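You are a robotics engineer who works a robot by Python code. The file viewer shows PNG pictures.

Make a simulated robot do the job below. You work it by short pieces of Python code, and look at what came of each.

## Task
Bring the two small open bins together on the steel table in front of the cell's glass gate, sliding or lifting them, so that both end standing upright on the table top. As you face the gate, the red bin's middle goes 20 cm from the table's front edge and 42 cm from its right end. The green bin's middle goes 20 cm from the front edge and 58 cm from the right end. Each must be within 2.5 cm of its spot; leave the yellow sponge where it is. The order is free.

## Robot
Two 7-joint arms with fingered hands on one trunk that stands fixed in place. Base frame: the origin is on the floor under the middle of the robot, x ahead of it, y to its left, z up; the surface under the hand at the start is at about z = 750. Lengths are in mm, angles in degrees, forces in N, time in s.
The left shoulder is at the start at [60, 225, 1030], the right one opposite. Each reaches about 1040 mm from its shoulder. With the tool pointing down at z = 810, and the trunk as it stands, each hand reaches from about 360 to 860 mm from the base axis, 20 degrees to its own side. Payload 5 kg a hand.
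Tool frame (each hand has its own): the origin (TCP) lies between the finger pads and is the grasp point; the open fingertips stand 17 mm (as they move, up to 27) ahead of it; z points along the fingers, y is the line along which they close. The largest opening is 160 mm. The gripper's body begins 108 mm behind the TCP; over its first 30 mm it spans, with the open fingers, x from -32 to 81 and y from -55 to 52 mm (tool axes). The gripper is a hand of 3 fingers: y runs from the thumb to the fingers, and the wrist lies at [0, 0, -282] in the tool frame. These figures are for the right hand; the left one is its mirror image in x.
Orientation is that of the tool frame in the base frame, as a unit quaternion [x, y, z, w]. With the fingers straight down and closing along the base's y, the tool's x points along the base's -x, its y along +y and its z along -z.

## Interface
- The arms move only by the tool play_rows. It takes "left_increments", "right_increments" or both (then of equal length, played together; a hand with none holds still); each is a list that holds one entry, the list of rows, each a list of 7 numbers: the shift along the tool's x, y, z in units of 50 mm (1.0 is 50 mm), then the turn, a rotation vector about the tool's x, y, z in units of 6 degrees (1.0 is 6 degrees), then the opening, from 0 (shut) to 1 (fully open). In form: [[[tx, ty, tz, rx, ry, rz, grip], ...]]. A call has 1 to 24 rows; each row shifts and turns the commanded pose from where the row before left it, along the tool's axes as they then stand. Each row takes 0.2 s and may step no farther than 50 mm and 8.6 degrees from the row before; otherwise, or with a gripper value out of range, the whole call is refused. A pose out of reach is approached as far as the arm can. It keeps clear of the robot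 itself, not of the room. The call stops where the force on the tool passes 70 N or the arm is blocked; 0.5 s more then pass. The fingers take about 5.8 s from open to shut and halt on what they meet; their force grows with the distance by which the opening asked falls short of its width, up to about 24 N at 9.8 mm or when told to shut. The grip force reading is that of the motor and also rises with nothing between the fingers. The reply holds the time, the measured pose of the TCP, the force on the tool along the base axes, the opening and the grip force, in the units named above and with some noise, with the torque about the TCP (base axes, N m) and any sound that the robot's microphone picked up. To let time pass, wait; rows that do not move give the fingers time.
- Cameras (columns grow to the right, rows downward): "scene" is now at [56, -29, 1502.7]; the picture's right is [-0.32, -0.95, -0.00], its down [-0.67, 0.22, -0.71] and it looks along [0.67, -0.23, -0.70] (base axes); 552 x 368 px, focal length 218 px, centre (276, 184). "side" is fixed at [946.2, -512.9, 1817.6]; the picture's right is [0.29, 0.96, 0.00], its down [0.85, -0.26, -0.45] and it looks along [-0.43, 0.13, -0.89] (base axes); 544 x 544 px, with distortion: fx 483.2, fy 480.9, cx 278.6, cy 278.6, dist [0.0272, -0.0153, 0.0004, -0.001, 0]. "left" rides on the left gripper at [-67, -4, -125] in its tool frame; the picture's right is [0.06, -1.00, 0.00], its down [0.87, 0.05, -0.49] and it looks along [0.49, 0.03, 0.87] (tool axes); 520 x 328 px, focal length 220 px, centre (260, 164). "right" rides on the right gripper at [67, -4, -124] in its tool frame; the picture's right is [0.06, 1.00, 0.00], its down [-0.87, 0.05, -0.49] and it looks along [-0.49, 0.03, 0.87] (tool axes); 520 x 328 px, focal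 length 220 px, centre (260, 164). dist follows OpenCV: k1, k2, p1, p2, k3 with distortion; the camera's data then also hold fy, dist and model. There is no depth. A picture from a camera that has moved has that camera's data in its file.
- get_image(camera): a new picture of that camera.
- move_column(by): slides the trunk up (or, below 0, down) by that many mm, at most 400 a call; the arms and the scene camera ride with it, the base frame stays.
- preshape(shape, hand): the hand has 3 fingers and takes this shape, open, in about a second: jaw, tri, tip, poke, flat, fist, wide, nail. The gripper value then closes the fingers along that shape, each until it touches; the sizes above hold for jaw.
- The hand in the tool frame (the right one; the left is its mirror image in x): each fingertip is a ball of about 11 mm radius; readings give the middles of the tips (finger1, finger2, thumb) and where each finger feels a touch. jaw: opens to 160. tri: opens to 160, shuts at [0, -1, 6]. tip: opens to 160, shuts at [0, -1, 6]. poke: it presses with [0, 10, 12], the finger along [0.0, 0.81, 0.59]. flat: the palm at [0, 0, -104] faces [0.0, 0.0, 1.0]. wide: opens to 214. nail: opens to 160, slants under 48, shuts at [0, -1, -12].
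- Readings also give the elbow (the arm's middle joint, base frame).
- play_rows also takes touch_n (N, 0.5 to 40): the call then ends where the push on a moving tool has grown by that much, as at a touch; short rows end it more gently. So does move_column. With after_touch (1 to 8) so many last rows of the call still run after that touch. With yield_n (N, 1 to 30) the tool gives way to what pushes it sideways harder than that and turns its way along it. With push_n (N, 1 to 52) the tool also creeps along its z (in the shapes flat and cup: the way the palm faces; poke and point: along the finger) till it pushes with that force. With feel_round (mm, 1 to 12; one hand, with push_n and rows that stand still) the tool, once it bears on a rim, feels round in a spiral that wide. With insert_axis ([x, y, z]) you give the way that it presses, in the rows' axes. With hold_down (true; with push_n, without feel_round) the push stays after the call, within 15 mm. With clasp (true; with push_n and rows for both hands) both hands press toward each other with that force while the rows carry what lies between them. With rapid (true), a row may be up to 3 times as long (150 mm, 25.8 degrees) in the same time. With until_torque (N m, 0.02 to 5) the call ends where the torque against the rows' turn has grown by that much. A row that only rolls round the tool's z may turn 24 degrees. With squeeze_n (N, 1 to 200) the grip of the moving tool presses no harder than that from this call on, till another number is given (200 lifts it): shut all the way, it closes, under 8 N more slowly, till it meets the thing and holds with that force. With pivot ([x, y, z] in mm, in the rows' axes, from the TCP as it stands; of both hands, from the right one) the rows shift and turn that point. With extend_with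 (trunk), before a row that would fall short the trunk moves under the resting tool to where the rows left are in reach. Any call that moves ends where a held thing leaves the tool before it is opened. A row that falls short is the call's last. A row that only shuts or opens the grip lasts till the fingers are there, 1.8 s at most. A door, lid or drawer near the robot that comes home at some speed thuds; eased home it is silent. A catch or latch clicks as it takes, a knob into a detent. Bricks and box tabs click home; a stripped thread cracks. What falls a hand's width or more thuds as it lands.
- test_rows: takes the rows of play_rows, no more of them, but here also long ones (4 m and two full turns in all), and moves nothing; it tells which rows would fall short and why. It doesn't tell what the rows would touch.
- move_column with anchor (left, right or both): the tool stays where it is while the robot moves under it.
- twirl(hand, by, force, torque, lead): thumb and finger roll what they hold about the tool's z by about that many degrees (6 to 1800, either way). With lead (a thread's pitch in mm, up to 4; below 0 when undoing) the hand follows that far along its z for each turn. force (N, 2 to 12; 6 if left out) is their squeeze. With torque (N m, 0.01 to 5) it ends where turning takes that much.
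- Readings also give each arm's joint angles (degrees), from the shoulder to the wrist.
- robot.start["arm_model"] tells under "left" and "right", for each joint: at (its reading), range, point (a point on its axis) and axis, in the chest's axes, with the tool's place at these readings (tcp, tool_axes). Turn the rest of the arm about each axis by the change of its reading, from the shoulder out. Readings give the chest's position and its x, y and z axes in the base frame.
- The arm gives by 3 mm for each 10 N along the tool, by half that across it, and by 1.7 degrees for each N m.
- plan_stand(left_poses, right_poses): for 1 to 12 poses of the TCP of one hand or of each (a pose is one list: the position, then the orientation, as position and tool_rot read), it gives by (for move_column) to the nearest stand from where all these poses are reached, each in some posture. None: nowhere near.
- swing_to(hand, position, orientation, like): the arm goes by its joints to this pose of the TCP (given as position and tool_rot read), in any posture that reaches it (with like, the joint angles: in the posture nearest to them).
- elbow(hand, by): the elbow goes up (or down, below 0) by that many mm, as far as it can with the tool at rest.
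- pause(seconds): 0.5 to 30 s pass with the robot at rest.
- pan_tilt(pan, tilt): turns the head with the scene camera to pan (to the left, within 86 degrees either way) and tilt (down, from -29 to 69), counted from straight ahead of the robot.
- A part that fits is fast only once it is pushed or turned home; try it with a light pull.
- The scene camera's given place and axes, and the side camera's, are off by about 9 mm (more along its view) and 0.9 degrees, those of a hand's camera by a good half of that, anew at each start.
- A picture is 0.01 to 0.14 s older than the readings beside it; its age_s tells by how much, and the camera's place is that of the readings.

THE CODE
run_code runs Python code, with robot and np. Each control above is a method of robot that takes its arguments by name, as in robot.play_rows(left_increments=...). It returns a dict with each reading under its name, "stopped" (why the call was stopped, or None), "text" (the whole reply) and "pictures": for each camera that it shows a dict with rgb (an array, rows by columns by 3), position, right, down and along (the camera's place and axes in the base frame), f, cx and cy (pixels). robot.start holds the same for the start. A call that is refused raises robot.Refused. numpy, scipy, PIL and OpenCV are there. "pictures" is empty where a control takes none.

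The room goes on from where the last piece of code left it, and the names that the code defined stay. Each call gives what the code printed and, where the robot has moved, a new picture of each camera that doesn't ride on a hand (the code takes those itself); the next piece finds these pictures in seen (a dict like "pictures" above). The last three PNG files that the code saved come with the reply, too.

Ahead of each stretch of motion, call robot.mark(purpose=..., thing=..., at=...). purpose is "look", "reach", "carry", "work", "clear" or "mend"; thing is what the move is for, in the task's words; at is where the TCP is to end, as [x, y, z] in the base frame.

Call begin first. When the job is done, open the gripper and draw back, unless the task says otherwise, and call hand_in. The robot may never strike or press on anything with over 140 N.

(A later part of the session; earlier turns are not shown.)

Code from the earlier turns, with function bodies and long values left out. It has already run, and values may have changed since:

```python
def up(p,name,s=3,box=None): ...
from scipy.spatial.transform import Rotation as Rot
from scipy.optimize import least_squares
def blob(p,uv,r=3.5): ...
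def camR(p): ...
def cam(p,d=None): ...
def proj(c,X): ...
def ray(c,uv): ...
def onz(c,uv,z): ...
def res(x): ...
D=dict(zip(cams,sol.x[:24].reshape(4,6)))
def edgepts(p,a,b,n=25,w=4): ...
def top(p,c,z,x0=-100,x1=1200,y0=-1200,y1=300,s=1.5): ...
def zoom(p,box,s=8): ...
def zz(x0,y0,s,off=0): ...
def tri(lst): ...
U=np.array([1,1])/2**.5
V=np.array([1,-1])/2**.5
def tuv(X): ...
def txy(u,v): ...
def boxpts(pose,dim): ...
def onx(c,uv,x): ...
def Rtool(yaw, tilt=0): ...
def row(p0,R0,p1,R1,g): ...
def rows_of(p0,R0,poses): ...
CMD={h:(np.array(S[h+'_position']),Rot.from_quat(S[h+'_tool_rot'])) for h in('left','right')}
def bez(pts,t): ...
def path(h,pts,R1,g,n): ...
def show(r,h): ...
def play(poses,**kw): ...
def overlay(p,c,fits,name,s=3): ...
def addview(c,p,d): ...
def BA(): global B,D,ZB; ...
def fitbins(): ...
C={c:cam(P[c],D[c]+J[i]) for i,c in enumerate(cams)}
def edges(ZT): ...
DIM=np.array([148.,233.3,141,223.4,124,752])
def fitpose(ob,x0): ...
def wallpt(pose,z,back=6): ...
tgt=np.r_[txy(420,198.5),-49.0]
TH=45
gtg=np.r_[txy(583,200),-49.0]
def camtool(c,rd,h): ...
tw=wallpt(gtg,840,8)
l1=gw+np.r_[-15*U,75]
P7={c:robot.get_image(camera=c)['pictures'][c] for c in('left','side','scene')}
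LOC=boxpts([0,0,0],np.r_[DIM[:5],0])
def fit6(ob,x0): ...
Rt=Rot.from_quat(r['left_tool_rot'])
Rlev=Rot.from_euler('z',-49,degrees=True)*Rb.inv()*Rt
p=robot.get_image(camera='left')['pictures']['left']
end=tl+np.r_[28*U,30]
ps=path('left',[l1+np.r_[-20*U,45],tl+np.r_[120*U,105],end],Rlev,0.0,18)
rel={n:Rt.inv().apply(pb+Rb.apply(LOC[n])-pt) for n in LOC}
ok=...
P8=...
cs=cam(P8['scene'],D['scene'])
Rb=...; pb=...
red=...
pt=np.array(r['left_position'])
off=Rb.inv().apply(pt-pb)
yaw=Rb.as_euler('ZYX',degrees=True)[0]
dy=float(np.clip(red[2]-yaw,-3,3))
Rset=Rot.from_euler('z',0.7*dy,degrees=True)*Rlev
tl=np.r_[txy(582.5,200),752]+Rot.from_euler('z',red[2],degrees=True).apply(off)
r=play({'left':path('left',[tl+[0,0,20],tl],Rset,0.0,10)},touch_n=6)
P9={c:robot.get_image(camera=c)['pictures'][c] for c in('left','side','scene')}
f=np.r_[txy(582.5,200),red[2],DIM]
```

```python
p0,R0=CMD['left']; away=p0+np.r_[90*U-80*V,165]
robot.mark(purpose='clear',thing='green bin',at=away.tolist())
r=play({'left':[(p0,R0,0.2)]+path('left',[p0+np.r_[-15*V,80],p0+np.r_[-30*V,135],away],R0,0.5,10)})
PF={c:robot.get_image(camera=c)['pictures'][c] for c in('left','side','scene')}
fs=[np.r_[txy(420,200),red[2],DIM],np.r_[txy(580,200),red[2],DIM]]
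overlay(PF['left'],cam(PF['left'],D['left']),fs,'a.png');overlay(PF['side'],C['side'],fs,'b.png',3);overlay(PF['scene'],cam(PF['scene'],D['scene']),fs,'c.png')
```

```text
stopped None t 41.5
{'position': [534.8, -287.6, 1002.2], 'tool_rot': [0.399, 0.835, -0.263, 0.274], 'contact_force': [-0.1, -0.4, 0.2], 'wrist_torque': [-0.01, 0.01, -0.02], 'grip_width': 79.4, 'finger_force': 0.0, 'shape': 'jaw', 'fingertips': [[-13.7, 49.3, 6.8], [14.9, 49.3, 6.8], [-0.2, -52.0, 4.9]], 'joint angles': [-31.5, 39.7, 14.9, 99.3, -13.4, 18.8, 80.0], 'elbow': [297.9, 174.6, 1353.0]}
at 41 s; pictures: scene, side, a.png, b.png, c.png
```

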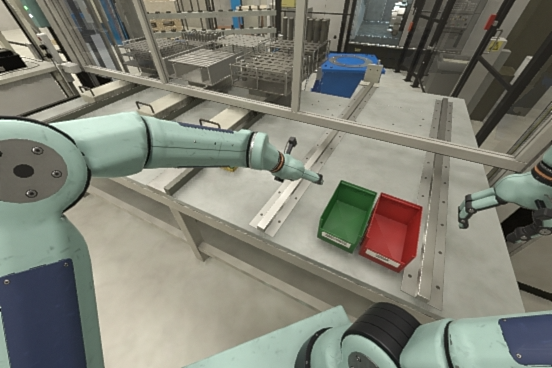

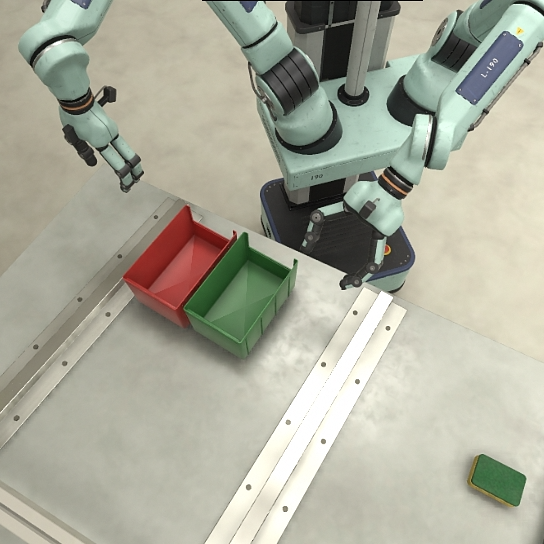

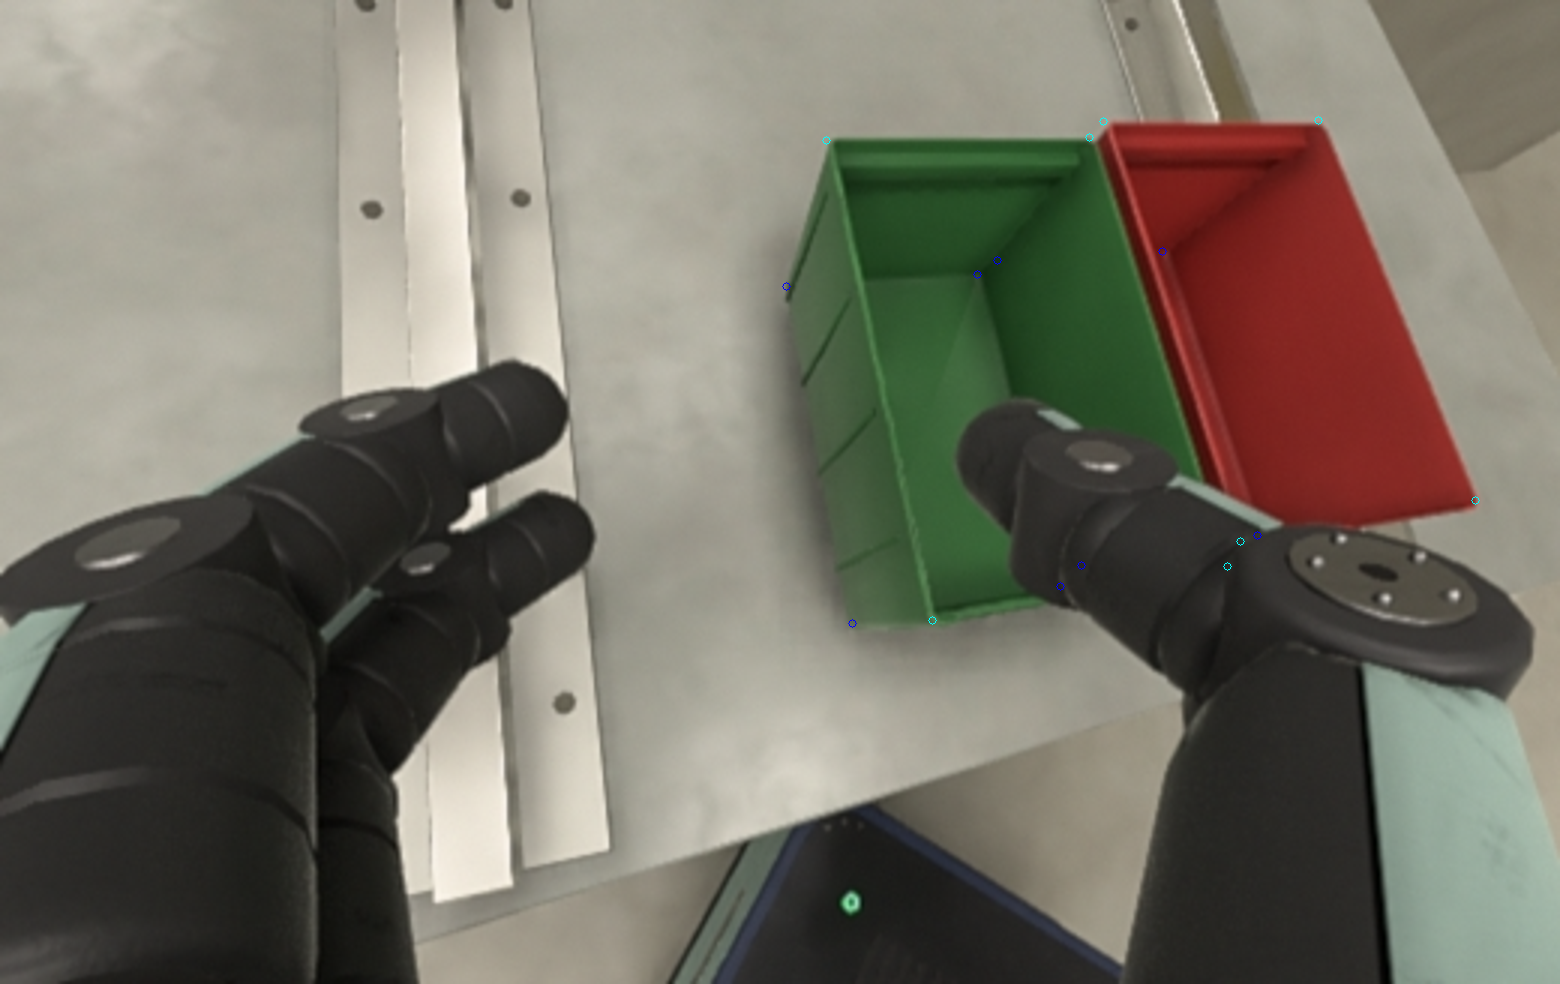

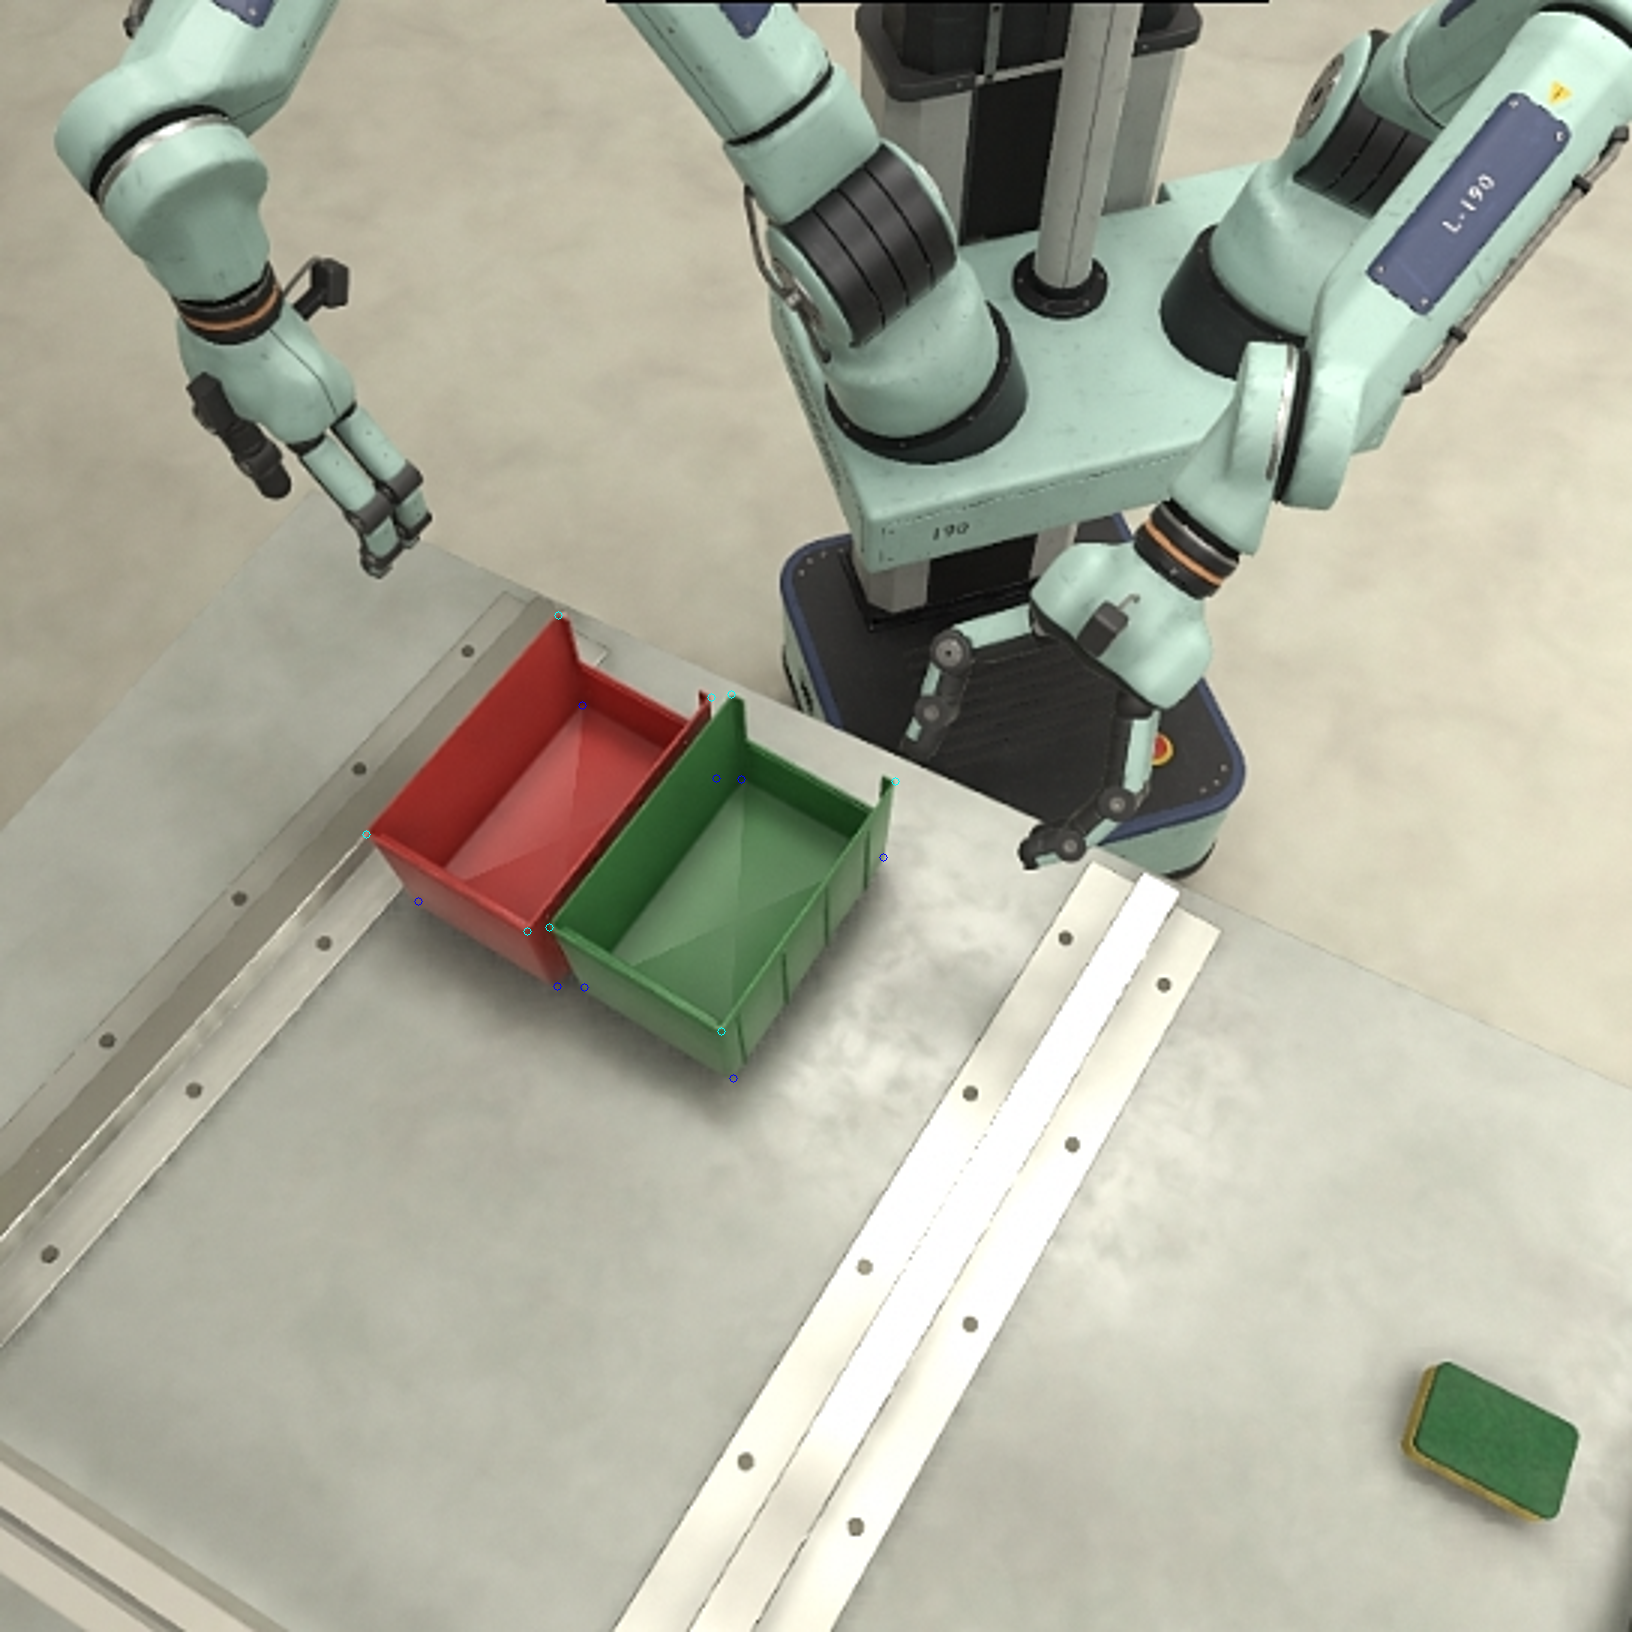

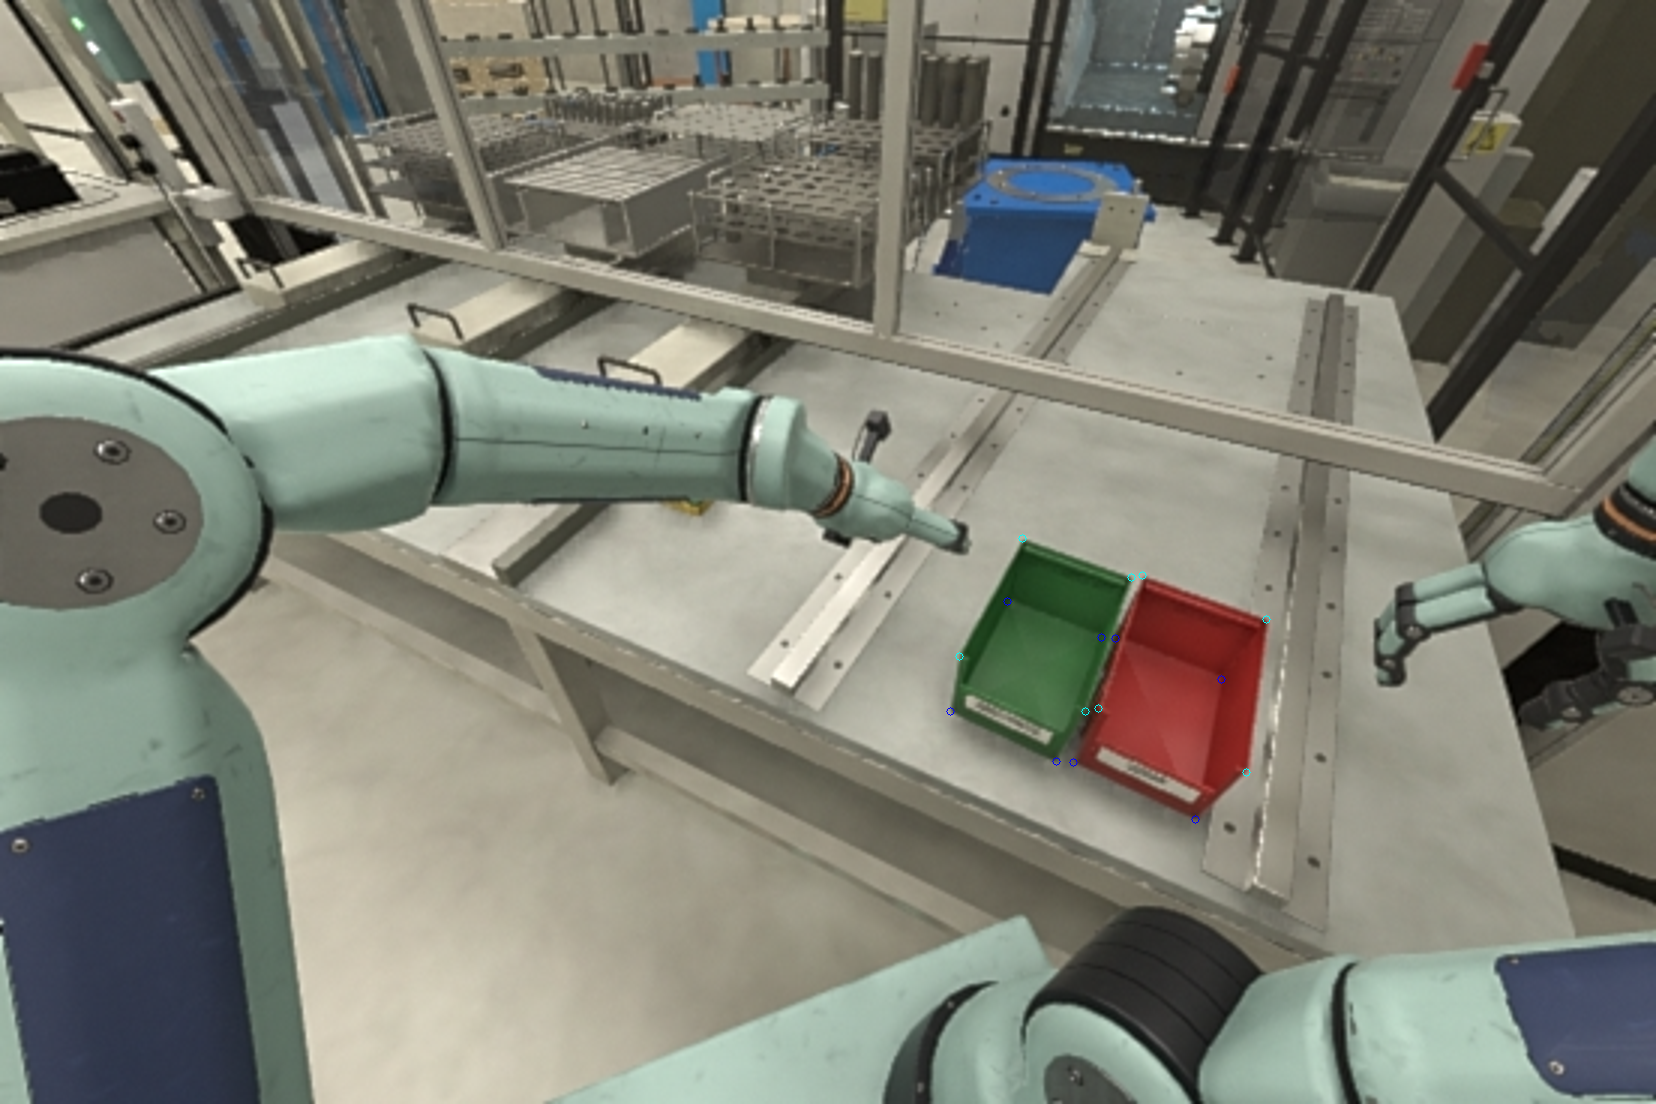

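Request:
hand_in()

```text
Handed in.
```

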